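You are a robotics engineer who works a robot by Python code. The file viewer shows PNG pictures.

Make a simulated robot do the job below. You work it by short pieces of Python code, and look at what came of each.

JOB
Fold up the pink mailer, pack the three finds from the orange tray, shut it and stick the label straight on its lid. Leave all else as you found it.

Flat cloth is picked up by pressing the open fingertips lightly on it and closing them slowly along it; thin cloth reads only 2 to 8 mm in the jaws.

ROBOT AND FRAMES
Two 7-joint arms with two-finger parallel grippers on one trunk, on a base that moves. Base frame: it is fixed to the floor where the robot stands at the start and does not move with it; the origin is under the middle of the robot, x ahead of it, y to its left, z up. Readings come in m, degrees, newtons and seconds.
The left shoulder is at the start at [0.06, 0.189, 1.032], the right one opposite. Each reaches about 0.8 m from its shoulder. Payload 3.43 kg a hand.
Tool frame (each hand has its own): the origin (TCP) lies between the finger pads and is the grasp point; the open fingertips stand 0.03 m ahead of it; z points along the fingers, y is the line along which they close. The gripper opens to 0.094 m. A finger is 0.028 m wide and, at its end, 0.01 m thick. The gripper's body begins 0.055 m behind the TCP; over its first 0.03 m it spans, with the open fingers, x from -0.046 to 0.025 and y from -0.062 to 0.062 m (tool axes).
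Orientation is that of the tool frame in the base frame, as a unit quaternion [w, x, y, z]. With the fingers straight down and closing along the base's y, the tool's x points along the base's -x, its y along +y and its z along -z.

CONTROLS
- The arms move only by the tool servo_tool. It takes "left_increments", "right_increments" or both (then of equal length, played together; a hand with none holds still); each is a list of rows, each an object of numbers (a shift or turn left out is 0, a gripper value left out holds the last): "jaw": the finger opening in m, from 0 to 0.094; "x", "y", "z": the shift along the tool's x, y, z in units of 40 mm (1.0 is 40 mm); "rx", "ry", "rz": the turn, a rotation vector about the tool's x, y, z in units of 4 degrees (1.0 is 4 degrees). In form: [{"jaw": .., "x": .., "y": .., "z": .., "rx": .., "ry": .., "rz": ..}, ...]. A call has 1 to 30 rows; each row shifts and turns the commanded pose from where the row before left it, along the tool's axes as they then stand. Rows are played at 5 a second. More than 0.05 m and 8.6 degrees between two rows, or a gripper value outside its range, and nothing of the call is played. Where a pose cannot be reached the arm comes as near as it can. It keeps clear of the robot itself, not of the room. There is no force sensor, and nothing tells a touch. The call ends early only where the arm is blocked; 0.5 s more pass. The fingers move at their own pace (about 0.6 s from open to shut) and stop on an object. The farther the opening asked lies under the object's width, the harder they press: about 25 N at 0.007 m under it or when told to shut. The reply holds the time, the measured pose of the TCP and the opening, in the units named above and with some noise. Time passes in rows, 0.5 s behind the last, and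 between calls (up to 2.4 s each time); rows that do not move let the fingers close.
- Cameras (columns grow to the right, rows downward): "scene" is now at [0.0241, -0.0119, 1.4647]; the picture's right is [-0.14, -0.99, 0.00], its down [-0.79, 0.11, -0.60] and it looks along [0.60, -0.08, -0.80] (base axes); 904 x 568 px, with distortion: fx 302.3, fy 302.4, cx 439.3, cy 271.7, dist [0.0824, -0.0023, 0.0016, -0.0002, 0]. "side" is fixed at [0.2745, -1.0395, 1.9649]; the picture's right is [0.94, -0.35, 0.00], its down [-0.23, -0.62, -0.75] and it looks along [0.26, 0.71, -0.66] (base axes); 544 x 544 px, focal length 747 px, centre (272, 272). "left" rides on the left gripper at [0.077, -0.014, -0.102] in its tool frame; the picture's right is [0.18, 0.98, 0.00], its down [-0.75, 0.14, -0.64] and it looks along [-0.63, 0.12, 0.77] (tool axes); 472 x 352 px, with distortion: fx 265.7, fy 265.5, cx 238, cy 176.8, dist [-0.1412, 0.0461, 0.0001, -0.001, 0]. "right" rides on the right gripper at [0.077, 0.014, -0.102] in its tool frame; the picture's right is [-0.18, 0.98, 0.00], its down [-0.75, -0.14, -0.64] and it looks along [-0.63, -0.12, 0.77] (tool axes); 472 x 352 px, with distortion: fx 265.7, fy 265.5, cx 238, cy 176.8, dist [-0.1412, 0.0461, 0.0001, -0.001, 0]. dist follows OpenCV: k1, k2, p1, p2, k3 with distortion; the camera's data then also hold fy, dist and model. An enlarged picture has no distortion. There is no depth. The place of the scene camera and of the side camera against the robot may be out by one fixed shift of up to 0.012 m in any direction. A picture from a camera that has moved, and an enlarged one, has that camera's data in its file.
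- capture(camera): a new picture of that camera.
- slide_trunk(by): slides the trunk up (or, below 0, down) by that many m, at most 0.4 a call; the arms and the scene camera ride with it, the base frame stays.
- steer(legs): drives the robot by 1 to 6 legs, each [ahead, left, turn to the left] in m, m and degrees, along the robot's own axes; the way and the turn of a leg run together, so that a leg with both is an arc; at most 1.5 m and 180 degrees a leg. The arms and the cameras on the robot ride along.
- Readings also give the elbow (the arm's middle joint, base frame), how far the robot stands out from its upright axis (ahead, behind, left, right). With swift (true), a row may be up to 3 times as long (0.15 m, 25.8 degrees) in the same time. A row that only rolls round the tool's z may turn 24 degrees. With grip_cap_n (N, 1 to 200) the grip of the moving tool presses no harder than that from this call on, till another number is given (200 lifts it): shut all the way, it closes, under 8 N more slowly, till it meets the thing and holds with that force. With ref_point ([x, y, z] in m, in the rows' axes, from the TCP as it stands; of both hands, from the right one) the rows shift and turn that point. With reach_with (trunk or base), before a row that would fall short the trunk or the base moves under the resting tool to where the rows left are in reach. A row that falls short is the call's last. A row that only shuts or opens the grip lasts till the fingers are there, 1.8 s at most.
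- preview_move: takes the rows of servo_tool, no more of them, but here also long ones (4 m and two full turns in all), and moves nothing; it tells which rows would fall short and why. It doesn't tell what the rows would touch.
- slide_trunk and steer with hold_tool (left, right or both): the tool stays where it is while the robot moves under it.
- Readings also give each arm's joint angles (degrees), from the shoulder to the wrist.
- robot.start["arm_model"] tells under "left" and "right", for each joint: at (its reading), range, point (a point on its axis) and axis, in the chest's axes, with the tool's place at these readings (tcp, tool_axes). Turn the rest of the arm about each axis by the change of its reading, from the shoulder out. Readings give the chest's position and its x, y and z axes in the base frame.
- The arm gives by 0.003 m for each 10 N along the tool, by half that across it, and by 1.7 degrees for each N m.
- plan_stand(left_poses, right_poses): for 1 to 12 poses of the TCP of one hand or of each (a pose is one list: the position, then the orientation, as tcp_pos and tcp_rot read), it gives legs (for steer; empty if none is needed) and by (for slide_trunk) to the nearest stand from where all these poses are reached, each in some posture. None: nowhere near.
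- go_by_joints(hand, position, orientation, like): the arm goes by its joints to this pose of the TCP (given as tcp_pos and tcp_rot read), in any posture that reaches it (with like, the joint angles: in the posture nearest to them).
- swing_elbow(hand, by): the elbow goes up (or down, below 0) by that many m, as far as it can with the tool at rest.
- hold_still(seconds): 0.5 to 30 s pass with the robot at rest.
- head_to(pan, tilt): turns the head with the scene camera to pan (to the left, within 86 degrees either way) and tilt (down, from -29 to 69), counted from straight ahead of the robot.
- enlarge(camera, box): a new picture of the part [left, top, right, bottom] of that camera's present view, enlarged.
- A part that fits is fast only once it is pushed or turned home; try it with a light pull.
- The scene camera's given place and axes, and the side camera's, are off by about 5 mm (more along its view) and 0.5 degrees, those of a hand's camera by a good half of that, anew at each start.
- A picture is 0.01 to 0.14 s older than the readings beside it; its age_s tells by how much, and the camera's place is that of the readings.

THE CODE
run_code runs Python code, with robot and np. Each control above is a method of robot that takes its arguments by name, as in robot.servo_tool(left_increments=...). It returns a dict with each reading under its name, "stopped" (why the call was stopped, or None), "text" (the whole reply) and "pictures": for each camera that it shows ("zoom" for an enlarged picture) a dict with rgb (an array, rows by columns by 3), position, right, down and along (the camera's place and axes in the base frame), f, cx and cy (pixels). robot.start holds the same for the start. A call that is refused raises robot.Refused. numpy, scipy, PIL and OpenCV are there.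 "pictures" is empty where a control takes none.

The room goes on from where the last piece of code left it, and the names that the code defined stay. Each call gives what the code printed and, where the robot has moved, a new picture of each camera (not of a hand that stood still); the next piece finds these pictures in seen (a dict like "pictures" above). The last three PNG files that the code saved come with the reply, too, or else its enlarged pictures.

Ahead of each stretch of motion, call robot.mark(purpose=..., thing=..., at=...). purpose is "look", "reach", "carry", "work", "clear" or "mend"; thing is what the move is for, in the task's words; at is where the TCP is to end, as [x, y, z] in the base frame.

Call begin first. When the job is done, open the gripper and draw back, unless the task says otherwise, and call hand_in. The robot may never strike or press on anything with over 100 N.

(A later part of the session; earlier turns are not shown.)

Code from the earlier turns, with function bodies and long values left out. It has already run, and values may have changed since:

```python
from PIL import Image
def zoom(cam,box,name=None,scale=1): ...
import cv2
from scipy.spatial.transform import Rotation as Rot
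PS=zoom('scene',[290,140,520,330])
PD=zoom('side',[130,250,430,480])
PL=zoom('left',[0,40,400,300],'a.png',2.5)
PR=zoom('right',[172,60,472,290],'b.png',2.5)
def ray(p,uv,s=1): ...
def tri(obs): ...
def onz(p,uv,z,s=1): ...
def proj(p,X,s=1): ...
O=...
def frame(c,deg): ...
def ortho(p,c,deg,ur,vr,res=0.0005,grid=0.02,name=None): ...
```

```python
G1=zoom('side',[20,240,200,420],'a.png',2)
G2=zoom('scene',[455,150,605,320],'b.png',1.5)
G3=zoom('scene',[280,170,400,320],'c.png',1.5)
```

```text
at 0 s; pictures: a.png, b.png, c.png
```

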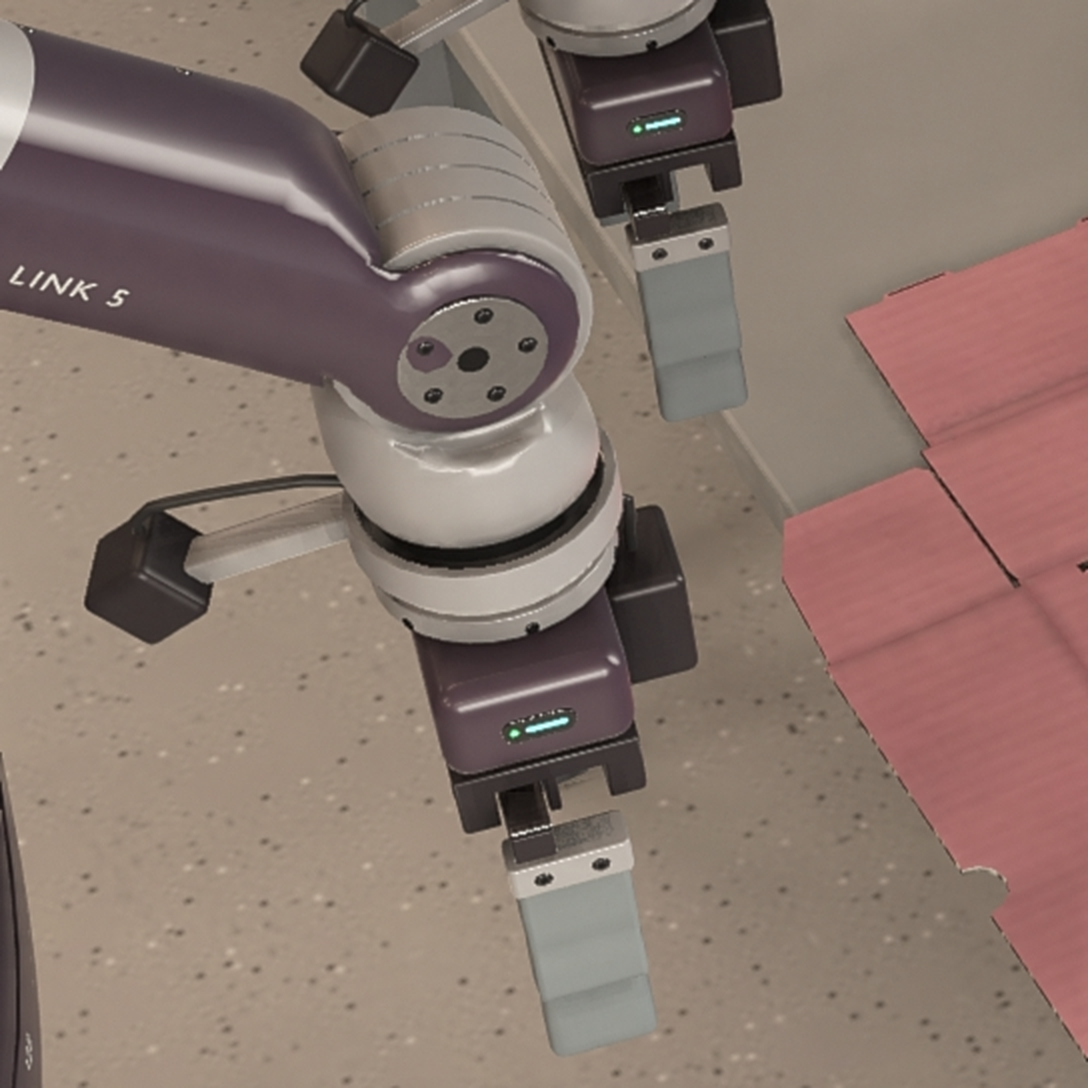

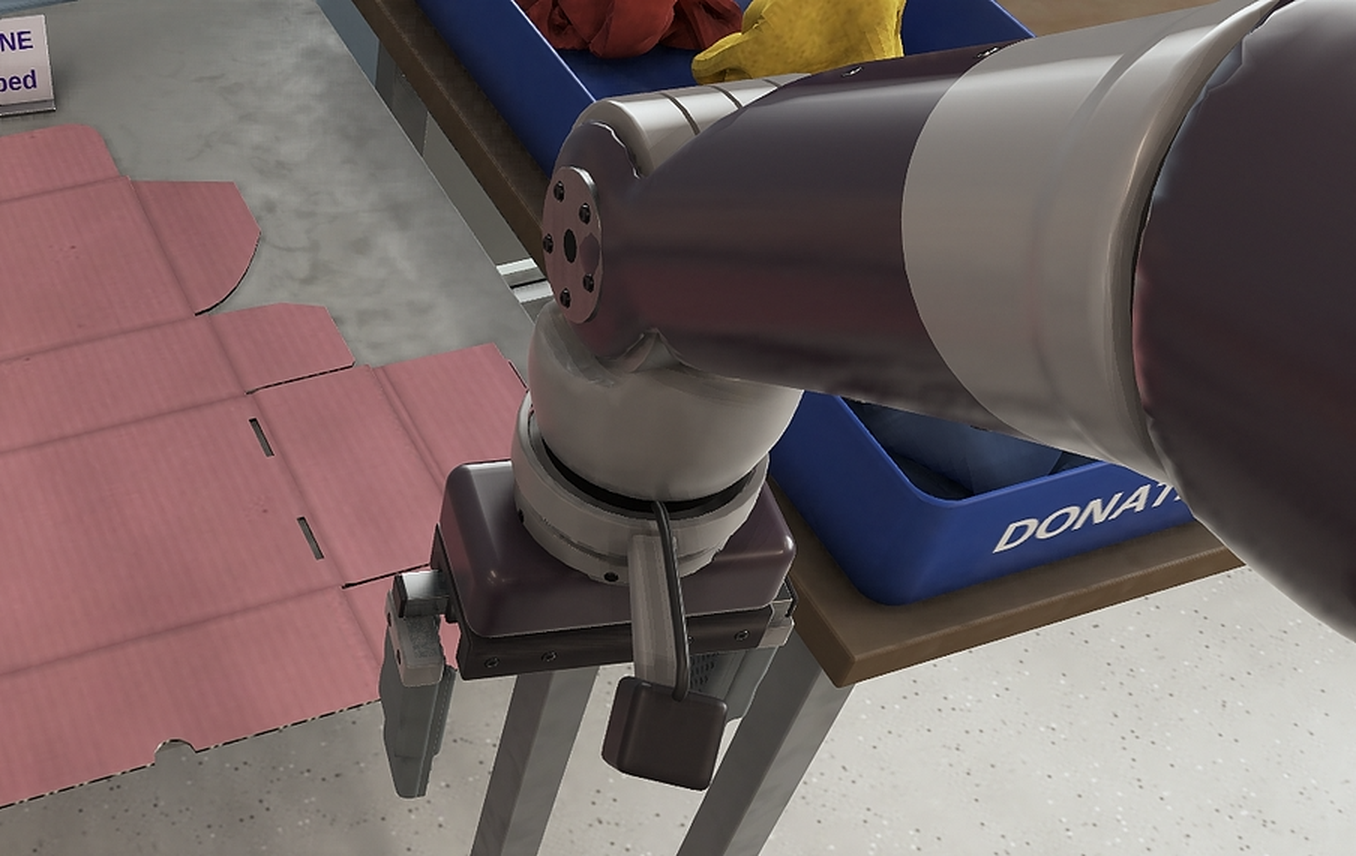

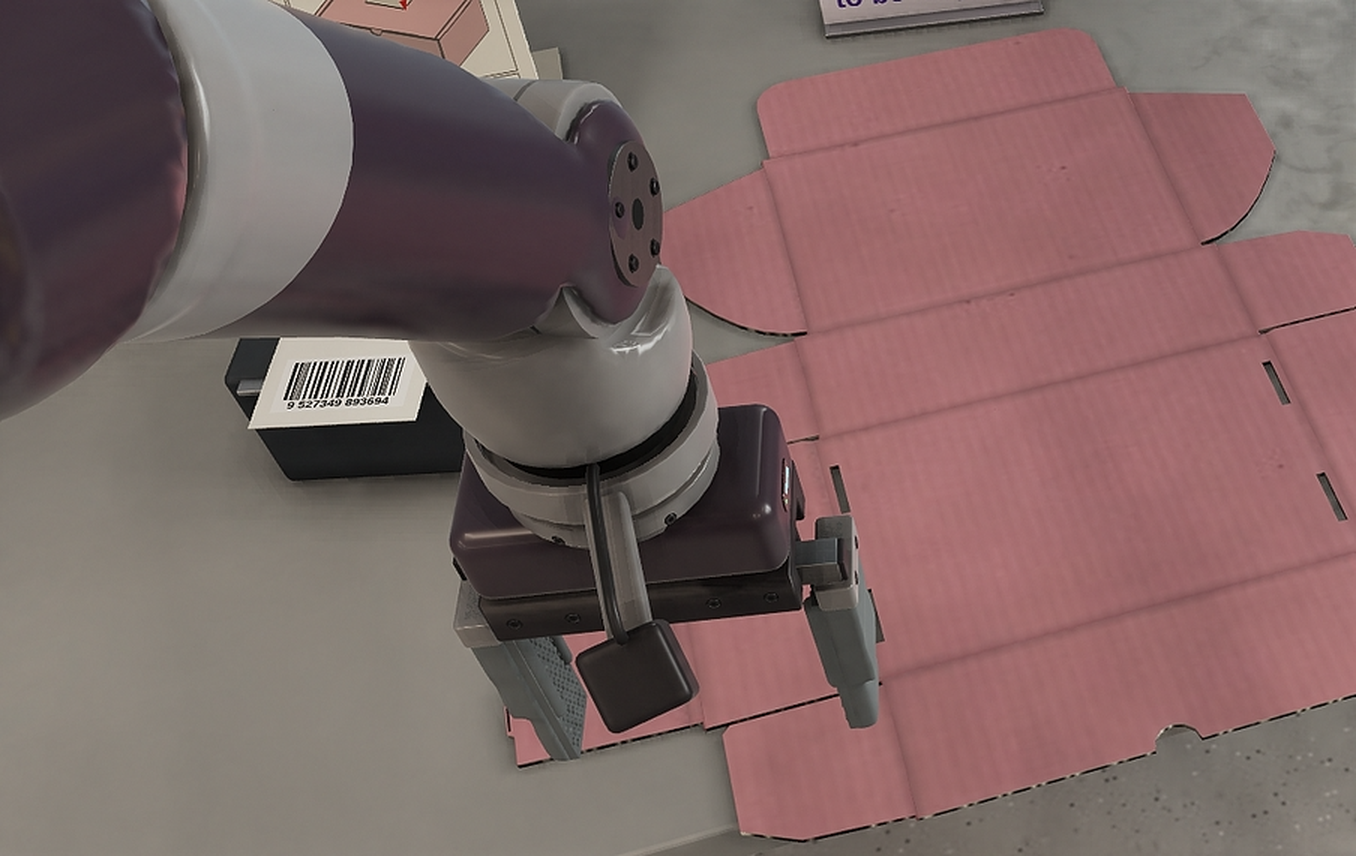

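```python
def q2R(q): return Rot.from_quat([q[1],q[2],q[3],q[0]]).as_matrix()
def R2q(R):
    x,y,z,w=Rot.from_matrix(R).as_quat(); return [w,x,y,z]
S0=robot.start
def toolpt(p,uv,s,hand,st,axis,val):
    c,d=ray(p,uv,s); R=q2R(st[hand+'_tcp_rot']); t=np.array(st[hand+'_tcp_pos'])
    c=R.T@(c-t); d=R.T@d
    return (c+d*(val-c[axis])/d[axis])*1000
for uv in [(488,269),(460,262),(440,265),(397,330),(358,333),(320,395),(222,513),(305,525),(150,585),(463,341),(290,562)]:
    print(uv,toolpt(PL,uv,2.5,'left',S0,0,0.014).round(1))
print('body side')
for uv in [(457,832),(645,790),(445,765),(632,728),(697,668),(680,575),(600,600),(420,650),(472,358),(590,320),(85,600),(150,643),(212,590),(165,510)]:
    print(uv,[toolpt(G1,uv,2,'right',S0,1,y).round(0) for y in (-0.052,-0.02)])
zoom('scene',[450,90,690,380],'a.png',1.5)
zoom('side',[200,340,544,544],'b.png',2)
```

```text
(488, 269) [ 14. -44.  20.]
(460, 262) [ 14.  -49.3  20.9]
(440, 265) [ 14.  -52.2  18.4]
(397, 330) [ 14.  -52.   -4.9]
(358, 333) [ 14.  -56.9  -7.4]
(320, 395) [ 14.  -55.9 -23.6]
(222, 513) [ 14.  -57.  -46.5]
(305, 525) [ 14.  -48.3 -46.7]
(150, 585) [ 14.  -58.5 -56.9]
(463, 341) [ 14.  -42.   -5.1]
(290, 562) [ 14.  -47.5 -52.1]
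body side
(457, 832) [array([ 24., -52., -63.]), array([ 24., -20., -28.])]
(645, 790) [array([-24., -52., -60.]), array([-27., -20., -25.])]
(445, 765) [array([ 24., -52., -89.]), array([ 23., -20., -55.])]
(632, 728) [array([-24., -52., -85.]), array([-26., -20., -50.])]
(697, 668) [array([ -43.,  -52., -100.]), array([-46., -20., -67.])]
(680, 575) [array([ -43.,  -52., -135.]), array([ -46.,  -20., -102.])]
(600, 600) [array([ -22.,  -52., -133.]), array([ -24.,  -20., -101.])]
(420, 650) [array([  23.,  -52., -131.]), array([ 23., -20., -99.])]
(472, 358) [array([  -4.,  -52., -222.]), array([  -5.,  -20., -194.])]
(590, 320) [array([ -33.,  -52., -226.]), array([ -35.,  -20., -197.])]
(85, 600) [array([  96.,  -52., -175.]), array([  98.,  -20., -145.])]
(150, 643) [array([  84.,  -52., -156.]), array([  86.,  -20., -125.])]
(212, 590) [array([  67.,  -52., -169.]), array([  69.,  -20., -138.])]
(165, 510) [array([  73.,  -52., -198.]), array([  74.,  -20., -168.])]
at 0 s; pictures: a.png, b.png
```

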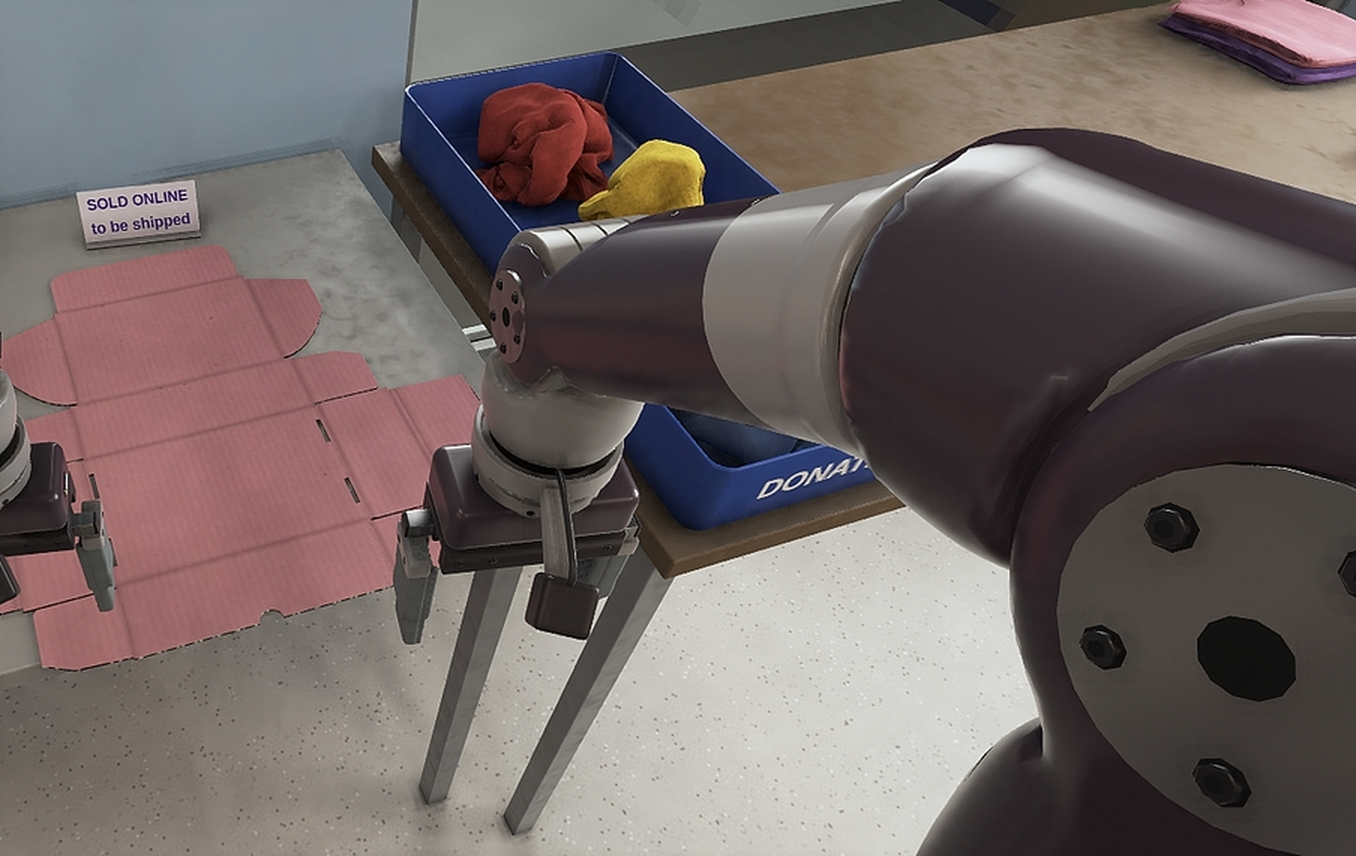

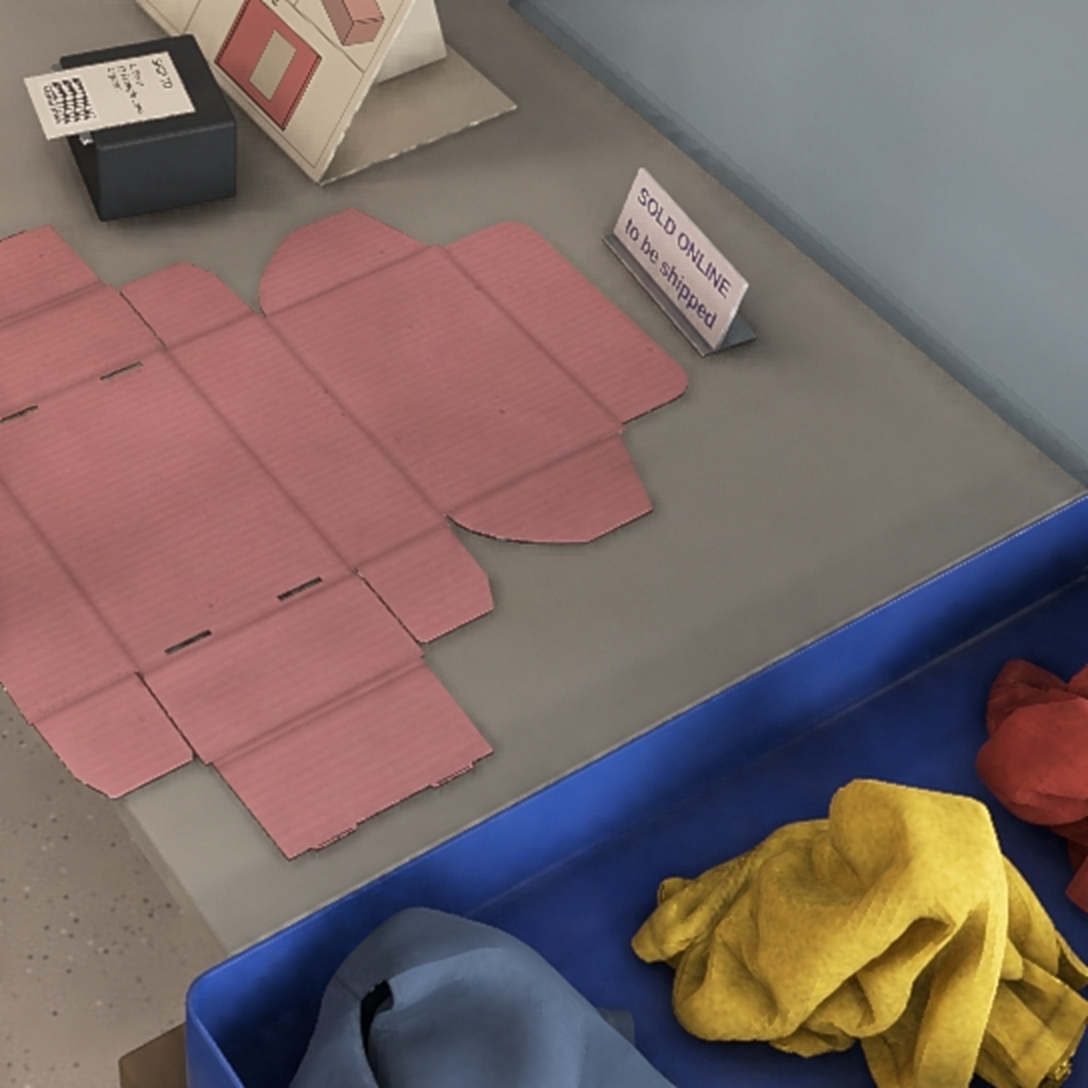

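```python
E1=zoom('scene',[450,90,690,380]); E2=zoom('side',[200,340,544,544])
BC,BR=frame([0.6,-0.016,0.780],10.8)
def toB(X): return (np.array(X)-BC)@BR*1000
def frB(x): return BC+BR@(np.array(x,float)/1000)
for n,o in {'bin corner':[(E1,(716,462),1.5),(E2,(190,985),2)],'rtable':[(E1,(672,558),1.5),(E2,(120,1060),2)],
 'sign TL':[(E1,(77,192),1.5),(E2,(641,168),2)],'sign TR':[(E1,(194,180),1.5),(E2,(748,283),2)],
 'label NL':[(G3,(249,428),1.5),(E2,(24,78),2)],'label NR':[(G3,(415,420),1.5),(E2,(46,139),2)]}.items():
    X,e=tri(o); print(n,X,toB(X).round(0),e)
print('legs',toB(onz(E1,(432,800),0,1.5)),toB(onz(E1,(518,830),0,1.5)))
print('left leg',toB(onz(S0['pictures']['left'],(413,33),0)))
print('robot',toB([0,0,0]))
AM=S0['arm_model']
def fk_all(hand,q):
    m=AM[hand]; T=np.eye(4); pts=[];axs=[]
    for i in range(7):
        p=np.array(m['point'][i]);a=np.array(m['axis'][i]);a=a/np.linalg.norm(a)
        pts.append(T[:3,:3]@p+T[:3,3]);axs.append(T[:3,:3]@a)
        R=Rot.from_rotvec(a*np.radians(q[i]-m['at'][i])).as_matrix()
        Ti=np.eye(4);Ti[:3,:3]=R;Ti[:3,3]=p-R@p;T=T@Ti
    R0=np.array(m['tool_axes']).T
    u,_,vt=np.linalg.svd(R0);R0=u@vt
    return T[:3,:3]@np.array(m['tcp'])+T[:3,3],T[:3,:3]@R0,np.array(pts),np.array(axs)
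for h in('left','right'):
    p,R,pts,axs=fk_all(h,[0]*7); print(h,p,R,pts,axs,sep='\n')
```

```text
bin corner [ 0.48   -0.4263  0.8927] [-195. -381.  113.] [0.5, 0.5]
rtable [ 0.4472 -0.4046  0.804 ] [-223. -353.   24.] [0.5, 0.5]
sign TL [1.0249 0.116  0.8502] [442.  50.  70.] [1.1, 1.1]
sign TR [ 1.0359 -0.0221  0.8485] [427. -88.  68.] [0.3, 0.3]
label NL [0.6257 0.3652 0.8622] [ 97. 370.  82.] [2.9, 2.9]
label NR [0.6206 0.2899 0.8613] [ 78. 297.  81.] [3.3, 3.3]
legs [-104.1138 -270.6545 -780.    ] [-194.9315 -382.2868 -780.    ]
left leg [ -83.7951  842.377  -780.    ]
robot [-586.3742  128.1454 -780.    ]
left
[0.0584 0.189  0.7934]
[[ 1.     -0.0002 -0.0009]
 [ 0.0002  1.      0.0002]
 [ 0.0009 -0.0002  1.    ]]
[[ 0.0593  0.1889 -0.0996]
 [ 0.0592  0.189   0.0004]
 [ 0.0591  0.1889  0.1592]
 [ 0.0936  0.1889  0.318 ]
 [ 0.0588  0.189   0.4045]
 [ 0.0587  0.189   0.5884]
 [ 0.0585  0.189   0.6584]]
[[-0.0008  0.0001  1.    ]
 [-0.0001  1.     -0.0001]
 [-0.0001  1.     -0.0001]
 [-0.0001  1.     -0.0001]
 [ 0.0009 -0.0001 -1.    ]
 [-0.0001  1.     -0.0001]
 [ 0.0009 -0.0002 -1.    ]]
right
[ 0.0586 -0.1886  0.7934]
[[ 1.     -0.0002 -0.0008]
 [ 0.0002  1.      0.0001]
 [ 0.0008 -0.0001  1.    ]]
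[[ 0.0593 -0.1887 -0.0995]
 [ 0.0592 -0.1887  0.0005]
 [ 0.0591 -0.1886  0.1592]
 [ 0.0937 -0.1887  0.318 ]
 [ 0.0589 -0.1886  0.4044]
 [ 0.0588 -0.1886  0.5884]
 [ 0.0587 -0.1886  0.6584]]
[[ 0.0008 -0.0001 -1.    ]
 [-0.0001  1.     -0.0001]
 [-0.0001  1.     -0.0001]
 [-0.0001  1.     -0.0001]
 [-0.0007  0.0001  1.    ]
 [-0.0002  1.     -0.0001]
 [-0.0008  0.0001  1.    ]]
at 0 s; pictures: 020_zoom.png, 021_zoom.png
```

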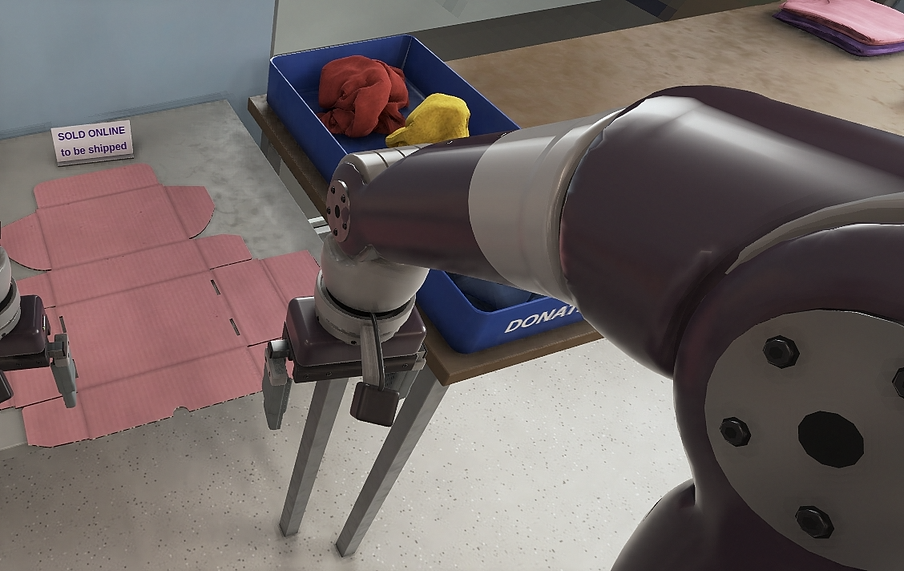

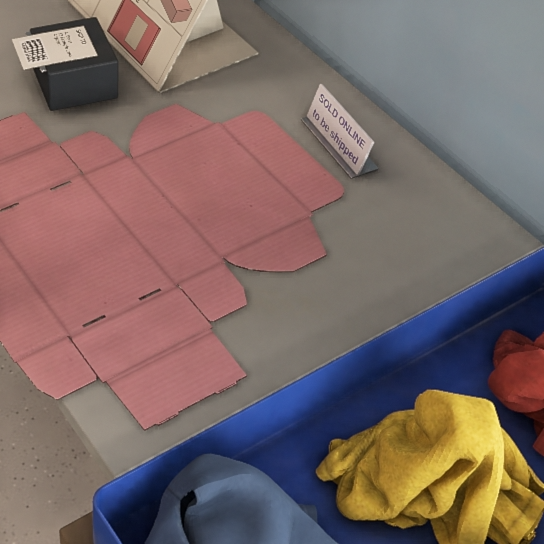

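```python
LO=np.array([r[0] for r in AM['left']['range']]);HI=np.array([r[1] for r in AM['left']['range']])
def unit(a): a=np.array(a,float); return a/np.linalg.norm(a)
def ori(z,x):
    z=unit(z);x=np.array(x,float);x=unit(x-z*(x@z));return np.stack([x,np.cross(z,x),z],1)
def rot(ax,deg): return Rot.from_rotvec(unit(ax)*np.radians(deg)).as_matrix()
def ik_step(hand,q0,p,R,iters=60):
    q=np.array(q0,float)
    for it in range(iters):
        pp,RR,pts,axs=fk_all(hand,q)
        e=np.r_[p-pp,0.25*Rot.from_matrix(R@RR.T).as_rotvec()]
        if np.linalg.norm(e)<2e-4 and it>3: break
        J=np.r_[np.cross(axs,pp-pts).T,0.25*axs.T]
        free=np.ones(7,bool)
        mid=(LO+HI)/2; g=-np.radians((q-mid))*(((q-mid)/((HI-LO)/2))**6)*0.15
        for _ in range(3):
            Jf=J*free
            Ji=Jf.T@np.linalg.inv(Jf@Jf.T+1e-5*np.eye(6))
            dq=Ji@e+(np.eye(7)-Ji@Jf)@(g*free)*(it<20)
            dq=np.degrees(dq); dq*=min(1,10/max(np.abs(dq).max(),1e-9))
            bad=((q+dq<LO+1)|(q+dq>HI-1))&free
            if not bad.any(): break
            free&=~bad
        q=np.clip(q+dq*free,LO+1,HI-1)
    return q,np.linalg.norm(e)
def test_pose(hand,tip,Rb,stand,q0=None):
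    # stand: chest (u,v,w) in box mm, aligned with box
    p=(np.array(tip,float)-30*Rb[:,2]-np.array(stand))/1000
    q,e=ik_step(hand,AM[hand]['at'] if q0 is None else q0,p,Rb,150)
    return q.round(0),round(e*1000,1)
c45=np.sqrt(.5)
tests=[('left',(-143,60,-15),ori((c45,0,-c45),(-1,0,0))),('left',(-143,60,-15),ori((.5,0,-.866),(-1,0,0))),
('left',(-80,40,30),ori((0,0,-1),(0,1,0))),('left',(0,40,170),ori((0,0,-1),(0,1,0))),
('right',(30,-70,0),ori((0,0,-1),(0,-1,0))),('right',(120,-80,0),ori((0,0,-1),(0,-1,0))),
('right',(160,-100,30),ori((0,.8,-.6),(0,-1,0))),('right',(80,-80,60),ori((-.3,.6,-.6),(0,-1,0))),
('right',(0,-150,0),ori((0,0,-1),(-1,0,0))),('left',(0,150,180),ori((0,0,-1),(-1,0,0)))]
for st in [(-450,0,252),(-450,0,380),(-450,0,480),(-420,0,420)]:
    print(st)
    for h,t,Rb in tests: print('  ',h,t,*test_pose(h,t,Rb,st))
for i in range(4):
    r=robot.capture(camera='left'); print(r.keys(), r['pictures']['left']['position'])
```

```text
(-450, 0, 252)
   left (-143, 60, -15) [ -60.  -13.   85.  103. -108.   42.  165.] 29.0
   left (-143, 60, -15) [ -45.  -16.   77.  111. -123.   25.  166.] 0.1
   left (-80, 40, 30) [-26.  20.  25. 108.   0.  27. -64.] 0.1
   left (0, 40, 170) [-21.  34. -17. 109.   0.  53. -69.] 12.3
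   right (30, -70, 0) [-16.  40.  16.  89.   0.  35. -74.] 0.0
   right (120, -80, 0) [-12.  57.   6.  66.   0.  51. -78.] 0.0
   right (160, -100, 30) [   7.   66.  -12.   90.   65.   49. -142.] 78.1
   right (80, -80, 60) [   2.   63.  -22.  103.   47.   53. -112.] 89.6
   right (0, -150, 0) [-6. 32. 20. 99.  0. 29.  6.] 0.0
   left (0, 150, 180) [ -6.  25. -11. 116.  -0.  46.   6.] 31.6
(-450, 0, 380)
   left (-143, 60, -15) [ -60.   21.   90.   71. -108.   42.  168.] 58.8
   left (-143, 60, -15) [ -47.   14.   86.   80. -121.   28.  167.] 35.8
   left (-80, 40, 30) [-26.  38.  33.  98.   0.  11. -64.] 0.0
   left (0, 40, 170) [-21.  31.  18.  93.   0.  38. -69.] 0.0
   right (30, -70, 0) [-16.  57.  21.  78.   0.  24. -74.] 0.0
   right (120, -80, 0) [-12.  74.   9.  55.   0.  42. -78.] 0.0
   right (160, -100, 30) [   7.   88.  -20.   84.   67.   49. -150.] 76.3
   right (80, -80, 60) [   3.   77.  -15.   94.   50.   51. -121.] 86.7
   right (0, -150, 0) [-6. 50. 27. 87.  0. 16.  6.] 0.0
   left (0, 150, 180) [-6. 25. 20. 99. -0. 36.  6.] 0.0
(-450, 0, 480)
   left (-143, 60, -15) [ -62.   59.   86.   36. -102.   44.  163.] 69.4
   left (-143, 60, -15) [ -48.   45.   85.   51. -117.   28.  165.] 47.5
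   left (-80, 40, 30) [-26.  56.  35.  84.   0.   4. -65.] 0.0
   left (0, 40, 170) [-21.  42.  24.  87.   0.  27. -69.] 0.0
   right (30, -70, 0) [-16.  74.  21.  64.   0.  21. -74.] 0.1
   right (120, -80, 0) [-12.  96.   3.  37.   0.  44. -78.] 0.1
   right (160, -100, 30) [   8.  101.  -15.   66.   67.   51. -149.] 76.6
   right (80, -80, 60) [   3.   93.  -12.   71.   48.   54. -118.] 65.3
   right (0, -150, 0) [-6. 68. 27. 73.  0. 12.  6.] 0.0
   left (0, 150, 180) [-6. 37. 26. 93. -0. 24.  6.] 0.1
(-420, 0, 420)
   left (-143, 60, -15) [-70.  35.  90.  59. -97.  44. 168.] 67.8
   left (-143, 60, -15) [ -54.   26.   85.   71. -110.   28.  165.] 54.4
   left (-80, 40, 30) [-28.  42.  38.  97.   0.   3. -62.] 0.2
   left (0, 40, 170) [-22.  30.  24.  97.   0.  29. -68.] 0.0
   right (30, -70, 0) [-17.  59.  25.  79.   0.  17. -73.] 0.0
   right (120, -80, 0) [-13.  74.  13.  59.   0.  34. -77.] 0.0
   right (160, -100, 30) [   8.   94.  -21.   81.   68.   49. -151.] 59.8
   right (80, -80, 60) [   4.   85.  -20.   97.   51.   50. -125.] 72.6
   right (0, -150, 0) [-6. 53. 31. 87.  0.  9.  6.] 0.0
   left (0, 150, 180) [ -6.  25.  25. 103.  -0.  27.   6.] 0.0
dict_keys(['stopped', 'text', 'taken', 'pictures']) [0.3168 0.1127 1.0508]
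dict_keys(['stopped', 'text', 'taken', 'pictures']) [0.3168 0.1127 1.0508]
dict_keys(['stopped', 'text', 'taken', 'pictures']) [0.3168 0.1127 1.0508]
dict_keys(['stopped', 'text', 'taken', 'pictures']) [0.3168 0.1127 1.0508]
at 0 s; pictures: none, as the robot has not moved
```

```python
from scipy.spatial.transform import Slerp
from matplotlib.path import Path as MPath
```

```text
Traceback (most recent call last):
  File "code11", line 3, in <module>
    from matplotlib.path import Path as MPath
ModuleNotFoundError: No module named 'matplotlib'
at 0 s; pictures: none, as the robot has not moved
```

```python
from scipy.spatial.transform import Slerp
# ---------- mailer model (mm, flat coordinates u,v) ----------
def mirror(P): return [(u,-v) for u,v in P]
PAN={}
def addp(n,par,h0,ax,poly): PAN[n]=dict(par=par,h0=np.array([h0[0],h0[1],0.]),ax=np.array(ax,float),poly=np.array(poly,float))
addp('base',None,(0,0),(1,0,0),[(-80,-124),(80,-124),(80,124),(-80,124)])
addp('front','base',(-80,0),(0,1,0),[(-80,-122),(-157,-122),(-157,122),(-80,122)])
addp('back','base',(80,0),(0,-1,0),[(80,-122),(157,-122),(157,122),(80,122)])
addp('lid','back',(157,0),(0,-1,0),[(157,-113),(313,-113),(313,113),(157,113)])
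addp('flap','lid',(313,0),(0,-1,0),[(313,-109),(370,-109),(381,-104),(386,-93),(386,93),(381,104),(370,109),(313,109)])
for s,n in((1,'L'),(-1,'R')):
    m=(lambda P:P) if s==1 else mirror
    addp('earF'+n,'front',(0,122*s),(s,0,0),m([(-82,122),(-82,197),(-139,197),(-152,171),(-155,122)]))
    addp('earB'+n,'back',(0,122*s),(s,0,0),m([(82,122),(82,197),(139,197),(152,171),(155,122)]))
    addp('wing'+n,'lid',(0,113*s),(s,0,0),m([(159,113),(162,128),(170,143),(185,158),(205,171),(224,182),(281,182),(306,113)]))
    addp('out'+n,'base',(0,124*s),(s,0,0),m([(-81,124),(-81,203),(81,203),(81,124)]))
    addp('sp'+n,'out'+n,(0,203*s),(s,0,0),m([(-77,203),(-77,210),(77,210),(77,203)]))
    addp('in'+n,'sp'+n,(0,210*s),(s,0,0),m([(-77,210),(-74,286),(-56,286),(-56,289),(-27,289),(-27,286),(27,286),(27,289),(56,289),(56,286),(74,286),(77,210)]))
def mailerT(A,pose=(0,0,0),T0=None):
    T={}
    for n,p in PAN.items():
        if p['par'] is None:
            M=np.eye(4);M[:3,:3]=rot((0,0,1),pose[2]);M[:3,3]=[pose[0],pose[1],0]
            if T0 is not None: M=M@T0
        else:
            R=rot(p['ax'],A.get(n,0));M=np.eye(4);M[:3,:3]=R;M[:3,3]=p['h0']-R@p['h0'];M=T[p['par']]@M
        T[n]=M
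    return T
def about(p,ax,deg):
    R=rot(ax,deg);M=np.eye(4);M[:3,:3]=R;M[:3,3]=np.array(p,float)-R@np.array(p,float);return M
def app(M,P): return np.asarray(P,float)@M[:3,:3].T+M[:3,3]
def polys(T): return {n:app(T[n],np.c_[p['poly'],np.zeros(len(p['poly']))]) for n,p in PAN.items()}
def polysamp(poly,step=6):
    mn=poly.min(0);mx=poly.max(0)
    g=np.stack(np.meshgrid(np.arange(mn[0],mx[0],step),np.arange(mn[1],mx[1],step)),-1).reshape(-1,2)
    c=poly.astype(np.float32).reshape(-1,1,2)
    g=np.array([x for x in g if cv2.pointPolygonTest(c,(float(x[0]),float(x[1])),False)>=0]).reshape(-1,2)
    e=[a+(b-a)*t for a,b in zip(poly,np.roll(poly,-1,0)) for t in np.linspace(0,1,int(np.linalg.norm(b-a)/3)+2)]
    g=np.r_[g,e];return np.c_[g,np.zeros(len(g))]
SAMP={n:polysamp(p['poly']) for n,p in PAN.items()}
# ---------- gripper model (tool frame, origin at the fingertips' centre) ----------
def gboxes(hand,jaw):
    j=jaw/2;cy=-14 if hand=='left' else 14
    B={'f+':((-14,j,-25),(14,j+10,0)),'f-':((-14,-j-10,-25),(14,-j,0)),'F+':((-14,j,-85),(14,j+15,-25)),'F-':((-14,-j-15,-85),(14,-j,-25)),
       'body':((-25,-55,-140),(25,55,-85)),'bbox':((-46,-25,-135),(-25,25,-95)),'cam':((62,cy-18,-165),(102,cy+18,-122)),'brk':((30,cy-10,-175),(70,cy+10,-145))}
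    return {k:(np.array(a,float),np.array(b,float)) for k,(a,b) in B.items()}
def dbox(P,a,b):
    d=np.maximum(a-P,P-b);return np.linalg.norm(np.maximum(d,0),axis=1)+np.minimum(d.max(1),0)
def dseg(P,a,b):
    t=np.clip((P-a)@(b-a)/((b-a)@(b-a)),0,1);return np.linalg.norm(P-a-t[:,None]*(b-a),axis=1)
def hand_dist(P,hand,tip,R,jaw,arm=None):
    Q=(P-tip)@R;out={k:dbox(Q,a,b).min() for k,(a,b) in gboxes(hand,jaw).items()}
    rr=np.hypot(Q[:,0],Q[:,1])-43;dz=np.maximum(-235-Q[:,2],Q[:,2]+135)
    out['wrist']=min((np.hypot(np.maximum(rr,0),np.maximum(dz,0))+np.minimum(np.maximum(rr,dz),0)).min(),(np.linalg.norm(Q-[0,0,-235],axis=1)-50).min())
    if arm is not None:
        out['fore']=(dseg(P,arm[4],arm[5])-45).min();out['elb']=(dseg(P,arm[3],arm[4])-58).min()
    return out
def boxsamp(a,b,step=10):
    ax=[np.linspace(a[i],b[i],max(2,int((b[i]-a[i])/step)+1)) for i in range(3)]
    g=np.stack(np.meshgrid(*ax),-1).reshape(-1,3)
    return g[((np.abs(g-a)<1e-6)|(np.abs(g-b)<1e-6)).any(1)]
def hand_pts(hand,tip,R,jaw,arm=None):
    P=[boxsamp(a,b) for a,b in gboxes(hand,jaw).values()]
    an=np.linspace(0,2*np.pi,16,endpoint=False)
    for z in range(-135,-280,-15):
        r=43 if z>-255 else 30
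        P.append(np.c_[r*np.cos(an),r*np.sin(an),z+0*an])
    P=np.concatenate(P)@R.T+tip
    if arm is not None:
        d=unit(arm[5]-arm[4]);e1=unit(np.cross(d,[0.01,0.02,1]));e2=np.cross(d,e1)
        P=np.concatenate([P]+[arm[3]+(arm[5]-arm[3])*t+48*(np.outer(np.cos(an),e1)+np.outer(np.sin(an),e2)) for t in np.linspace(0,1,12)])
    return P
ENV={'table':((-137,-320,-35),(540,900,0)),'rtable':((-223,-1500,-10),(520,-353,24)),'bin':((-205,-750,24),(480,-378,113)),
     'printer':((78,245,0),(235,385,83)),'easel':((270,220,0),(460,650,330)),'sign':((405,-90,0),(460,62,72))}
def env_dist(P): return {k:dbox(P,np.array(a,float),np.array(b,float)).min() for k,(a,b) in ENV.items()}
# ---------- paths ----------
def interp(W,step=25,ang=7):
    # W: list of (tip,R,jaw[,step]); returns rows after the first
    out=[]
    for a,b in zip(W[:-1],W[1:]):
        st=b[3] if len(b)>3 else step
        pa,pb=np.array(a[0],float),np.array(b[0],float)
        rv=Rot.from_matrix(a[1].T@b[1]).as_rotvec()
        n=max(1,int(np.ceil(max(np.linalg.norm(pb-pa)/st,np.degrees(np.linalg.norm(rv))/ang)-1e-6)))
        for i in range(1,n+1):
            t=i/n;out.append((pa+(pb-pa)*t,a[1]@Rot.from_rotvec(rv*t).as_matrix(),a[2]+(b[2]-a[2])*t))
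    return out
def ikpath(hand,path,stand,q0):
    c=np.array(stand[:3],float);Rs=rot((0,0,1),stand[3]);q=np.array(q0,float);res=[]
    for tip,R,jaw in path:
        q,e=ik_step(hand,q,Rs.T@(tip-30*R[:,2]-c)/1000,Rs.T@R,80)
        res.append((q.copy(),e*1000,fk_all(hand,q)[2]*1000@Rs.T+c))
    return res
def standof(st):
    c=toB(st['chest position']);ax=np.array(st['chest axes'])[0]@BR
    return (*c,np.degrees(np.arctan2(ax[1],ax[0])))
def poseof(st,h):
    R=BR.T@q2R(st[h+'_tcp_rot']);return (toB(st[h+'_tcp_pos'])+30*R[:,2],R,st[h+'_opening']*1000)
def down(camdeg,tilt=0,az=0):
    # tool pointing down, camera towards camdeg; tilted so that the tip points towards azimuth az
    R=ori((0,0,-1),(np.cos(np.radians(camdeg)),np.sin(np.radians(camdeg)),0))
    return rot((np.sin(np.radians(az)),-np.cos(np.radians(az)),0),tilt)@R
def worst(d,n=3): return ' '.join('%s:%.0f'%(k,v) for k,v in sorted(d.items(),key=lambda x:x[1])[:n])
def mail_dist(T,hand,tip,R,jaw,arm=None,skip=()):
    o={}
    for n in PAN:
        if n in skip: continue
        d=hand_dist(app(T[n],SAMP[n]),hand,tip,R,jaw,arm);k=min(d,key=d.get);o[n+'/'+k]=d[k]
    return o
print(standof(S0),poseof(S0,'left'),poseof(S0,'right'))
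for stand in [(-460,0,380,-10.8),(-460,0,330,-10.8)]:
    print(stand)
    hl=(np.array([143,80,0.]),down(90),0)
    (qL,e,armL),=ikpath('left',[hl],stand,AM['left']['at']);print('holder',qL.round(0),e)
    Rp=down(180,30,0)
    P=[(np.array([-150,-50,-30.]),Rp,60)]+[(np.array([80-222*np.cos(np.radians(t)),-50,222*np.sin(np.radians(t))]),Rp,60) for t in range(0,81,10)]
    for (q,e,arm),p,t in zip(ikpath('right',P,stand,AM['right']['at']),P,[0]+list(range(0,81,10))):
        T=mailerT({'back':t},T0=about((80,0,0),(0,1,0),t))
        print(t,q.round(0),round(e,1),worst(mail_dist(T,'left',*hl,armL,skip=('back','lid','earBL')),2))
```

```text
(np.float64(-585.8223533163215), np.float64(127.83649852419663), np.float64(251.8), np.float64(-10.799999999999999)) (array([-175.5789,  179.4793,  138.5   ]), array([[-0.9823,  0.1874,  0.    ],
       [ 0.1874,  0.9823,  0.    ],
       [ 0.    ,  0.    , -1.    ]]), 94.2) (array([-316.844 ,  -94.0961,  197.    ]), array([[-0.9819,  0.1893,  0.    ],
       [ 0.1893,  0.9819,  0.    ],
       [ 0.    ,  0.    , -1.    ]]), 94.2)
(-460, 0, 380, -10.8)
holder [  0.  72.  11.  55.  -0.  42. -79.] 0.05237905566149651
0 [ -52.   17.   94.   66. -130.   27.  171.] 9.8 wingL/f+:20 base/f-:53
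0 [ -51.    9.   94.   72. -132.   26.  171.] 2.4 wingL/f+:20 base/f-:53
10 [ -50.   -3.   94.   79. -126.   23.  163.] 0.1 wingL/f+:20 base/f-:53
20 [ -48.  -12.   92.   83. -114.   19.  149.] 0.0 wingL/f+:20 base/f-:53
30 [ -46.  -12.   83.   89. -106.   17.  138.] 0.0 wingL/f+:20 base/f-:53
40 [-43.  -9.  71.  94. -99.  16. 128.] 0.0 wingL/f+:20 base/f-:53
50 [-40.  -2.  57.  98. -91.  14. 118.] 0.0 wingL/f+:20 base/f-:53
60 [-38.   7.  42. 102. -83.  13. 107.] 0.0 wingL/f+:20 base/body:49
70 [-35.  19.  24. 106. -72.  12.  93.] 0.0 wingL/f+:20 base/body:37
80 [-33.  30.   8. 107. -56.  13.  75.] 0.0 wingL/f+:20 base/body:23
(-460, 0, 330, -10.8)
holder [  0.  64.  11.  61.  -0.  44. -79.] 0.02707445182286386
0 [ -52.    2.   94.   78. -131.   26.  171.] 0.0 wingL/f+:20 base/f-:53
0 [ -50.   -6.   93.   81. -123.   22.  161.] 0.1 wingL/f+:20 base/f-:53
10 [ -50.  -14.   89.   88. -112.   20.  148.] 0.0 wingL/f+:20 base/f-:53
20 [ -48.  -15.   79.   96. -105.   18.  139.] 0.0 wingL/f+:20 base/f-:53
30 [-46. -11.  66. 103. -98.  17. 130.] 0.0 wingL/f+:20 base/f-:53
40 [-43.  -5.  51. 109. -91.  16. 120.] 0.0 wingL/f+:20 base/f-:53
50 [-40.   4.  34. 114. -81.  14. 107.] 0.0 wingL/f+:20 base/f-:53
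60 [-38.  14.  16. 117. -68.  14.  91.] 0.0 wingL/f+:20 base/body:49
70 [-35.  23.   3. 116. -50.  16.  71.] 0.0 wingL/f+:20 base/body:37
80 [-33.  29.  -2. 110. -36.  18.  54.] 0.0 wingL/f+:20 base/body:23
at 0 s; pictures: none, as the robot has not moved
```

```python
for stand,v,az,tilt in [((-480,0,320,-12),-20,33,28),((-490,0,320,-12),-60,24,28),((-500,20,320,-10.8),-60,19,28),((-480,0,300,-10.8),-60,24,25)]:
    print(stand,v,az,tilt)
    hl=(np.array([140,85,0.]),down(90),0)
    (qL,e,armL),=ikpath('left',[hl],stand,AM['left']['at']);print('holder',qL.round(0),e)
    Rp=down(180,tilt,az)
    P=[(np.array([-160,v,-30.]),Rp,0)]+[(np.array([80-235*np.cos(np.radians(t)),v,235*np.sin(np.radians(t))]),Rp,0) for t in range(0,81,10)]
    for (q,e,arm),p,t in zip(ikpath('right',P,stand,AM['right']['at']),P,[0]+list(range(0,81,10))):
        if t%20==0: print(t,q.round(0),round(e,1),worst(hand_dist(hand_pts('right',*p,arm),'left',*hl,armL),2))
```

```text
(-480, 0, 320, -12) -20 33 28
holder [  2.  66.   9.  58.  -0.  47. -80.] 0.13323713635825715
0 [ -37.    3.   88.   79.  157.   17. -131.] 17.0 elb:206 body:255
0 [ -38.   -5.   88.   83.  157.   13. -130.] 10.9 elb:203 body:251
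20 [ -39.  -16.   78.   94.  138.    4. -110.] 0.1 elb:168 fore:206
40 [-35.   9.  26. 119. 113.   5. -88.] 0.0 elb:109 fore:143
60 [-31.  28. -10. 124.  30.  13.  -8.] 0.0 elb:66 fore:81
80 [-28.  35.  -9. 102.  18.  26.   1.] 0.0 elb:45 fore:48
(-490, 0, 320, -12) -60 24 28
holder [  3.  69.   6.  55.  -0.  50. -81.] 0.01757162760820757
0 [-36.  -1.  93.  80.  -1. -19.  24.] 0.0 elb:223 body:271
0 [-35.   1.  80.  92.  -1. -20.  24.] 0.0 elb:210 body:265
20 [-34.  -3.  59. 109.  -5. -13.  27.] 0.0 elb:183 fore:219
40 [-31.  11.  21. 124. -32.  -5.  51.] 0.0 elb:128 fore:160
60 [ -27.   25.   -6.  124. -151.  -10.  167.] 5.3 elb:93 fore:107
80 [ -23.   32.   -6.  107. -154.  -20.  167.] 21.0 elb:77 fore:81
(-500, 20, 320, -10.8) -60 19 28
holder [ -1.  82. -13.  57.  -0.  54. -79.] 0.06432715658750184
0 [-32.   5.  85.  86.   2. -24.  19.] 0.0 elb:207 fore:267
0 [-31.   3.  77.  95.   2. -22.  19.] 0.0 elb:201 fore:259
20 [-30.  -2.  57. 110.   0. -14.  19.] 0.0 elb:174 fore:211
40 [-27.  10.  24. 123. -18.  -4.  35.] 0.0 elb:124 fore:154
60 [ -23.   30.  -16.  129. -152.   -8.  166.] 8.1 elb:91 fore:104
80 [ -20.   37.  -16.  113. -154.  -18.  166.] 25.1 elb:78 fore:82
(-480, 0, 300, -10.8) -60 24 25
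holder [  1.  65.   8.  58.  -0.  50. -80.] 0.11042722993869138
0 [-36.  -1.  83.  91.   1. -18.  24.] 0.1 elb:210 body:266
0 [-35.  -1.  73. 100.   1. -17.  24.] 0.0 elb:202 fore:258
20 [-34.  -3.  51. 115.  -3.  -8.  26.] 0.0 elb:177 fore:213
40 [ -31.   24.  -10.  141. -115.   -2.  136.] 0.1 elb:125 fore:155
60 [ -25.   21.   -4.  124. -150.  -14.  165.] 19.5 elb:90 fore:104
80 [ -21.   28.   -4.  107. -153.  -25.  165.] 32.8 elb:75 fore:79
at 0 s; pictures: none, as the robot has not moved
```

```python
LOG=[]
def keep(r):
    global ST
    ST=r; LOG.append({k:v for k,v in r.items() if k!='pictures'}); return r
robot.mark(purpose='reach',thing='pink mailer blank',at=[0.517,0.02,1.03])
keep(robot.slide_trunk(by=0.08)); 
keep(robot.steer(legs=[[0.123,-0.107,0]])); print(ST['text'])
print(standof(ST))
```

```text
clock: 3.6
left_tcp_pos: [0.5154, 0.0225, 1.0293]
left_tcp_rot: [0.0, -0.001, 1.0, 0.0]
left_opening: 0.0942
left_joint angles: [-10.4, 8.0, 16.9, 109.4, 0.0, 45.8, 10.4]
left_elbow: [0.3006, 0.0609, 1.3974]
right_tcp_pos: [0.4311, -0.2747, 1.0867]
right_tcp_rot: [-0.001, -0.002, 1.0, 0.0]
right_opening: 0.0942
right_joint angles: [-4.7, -10.7, 11.9, 125.2, 0.0, 53.6, 4.6]
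right_elbow: [0.1943, -0.2958, 1.4269]
trunk travel left (down, up): [-0.684, 0.306]
robot x, y, heading: [0.1202, -0.1092, 0.3]
stands out: [0.441, 0.243, 0.265, 0.259]
chest position: [0.1249, -0.1069, 1.1112]
chest axes: [[1.0, 0.0025, -0.0004], [-0.0025, 1.0, -0.0002], [0.0004, 0.0002, 1.0]]
head pan, tilt: [-8.0, 52.7]
(np.float64(-483.7176343170423), np.float64(-0.2650485315600408), np.float64(331.19999999999993), np.float64(-10.656760849631695))
at 4 s; pictures: scene, right, left, side
```

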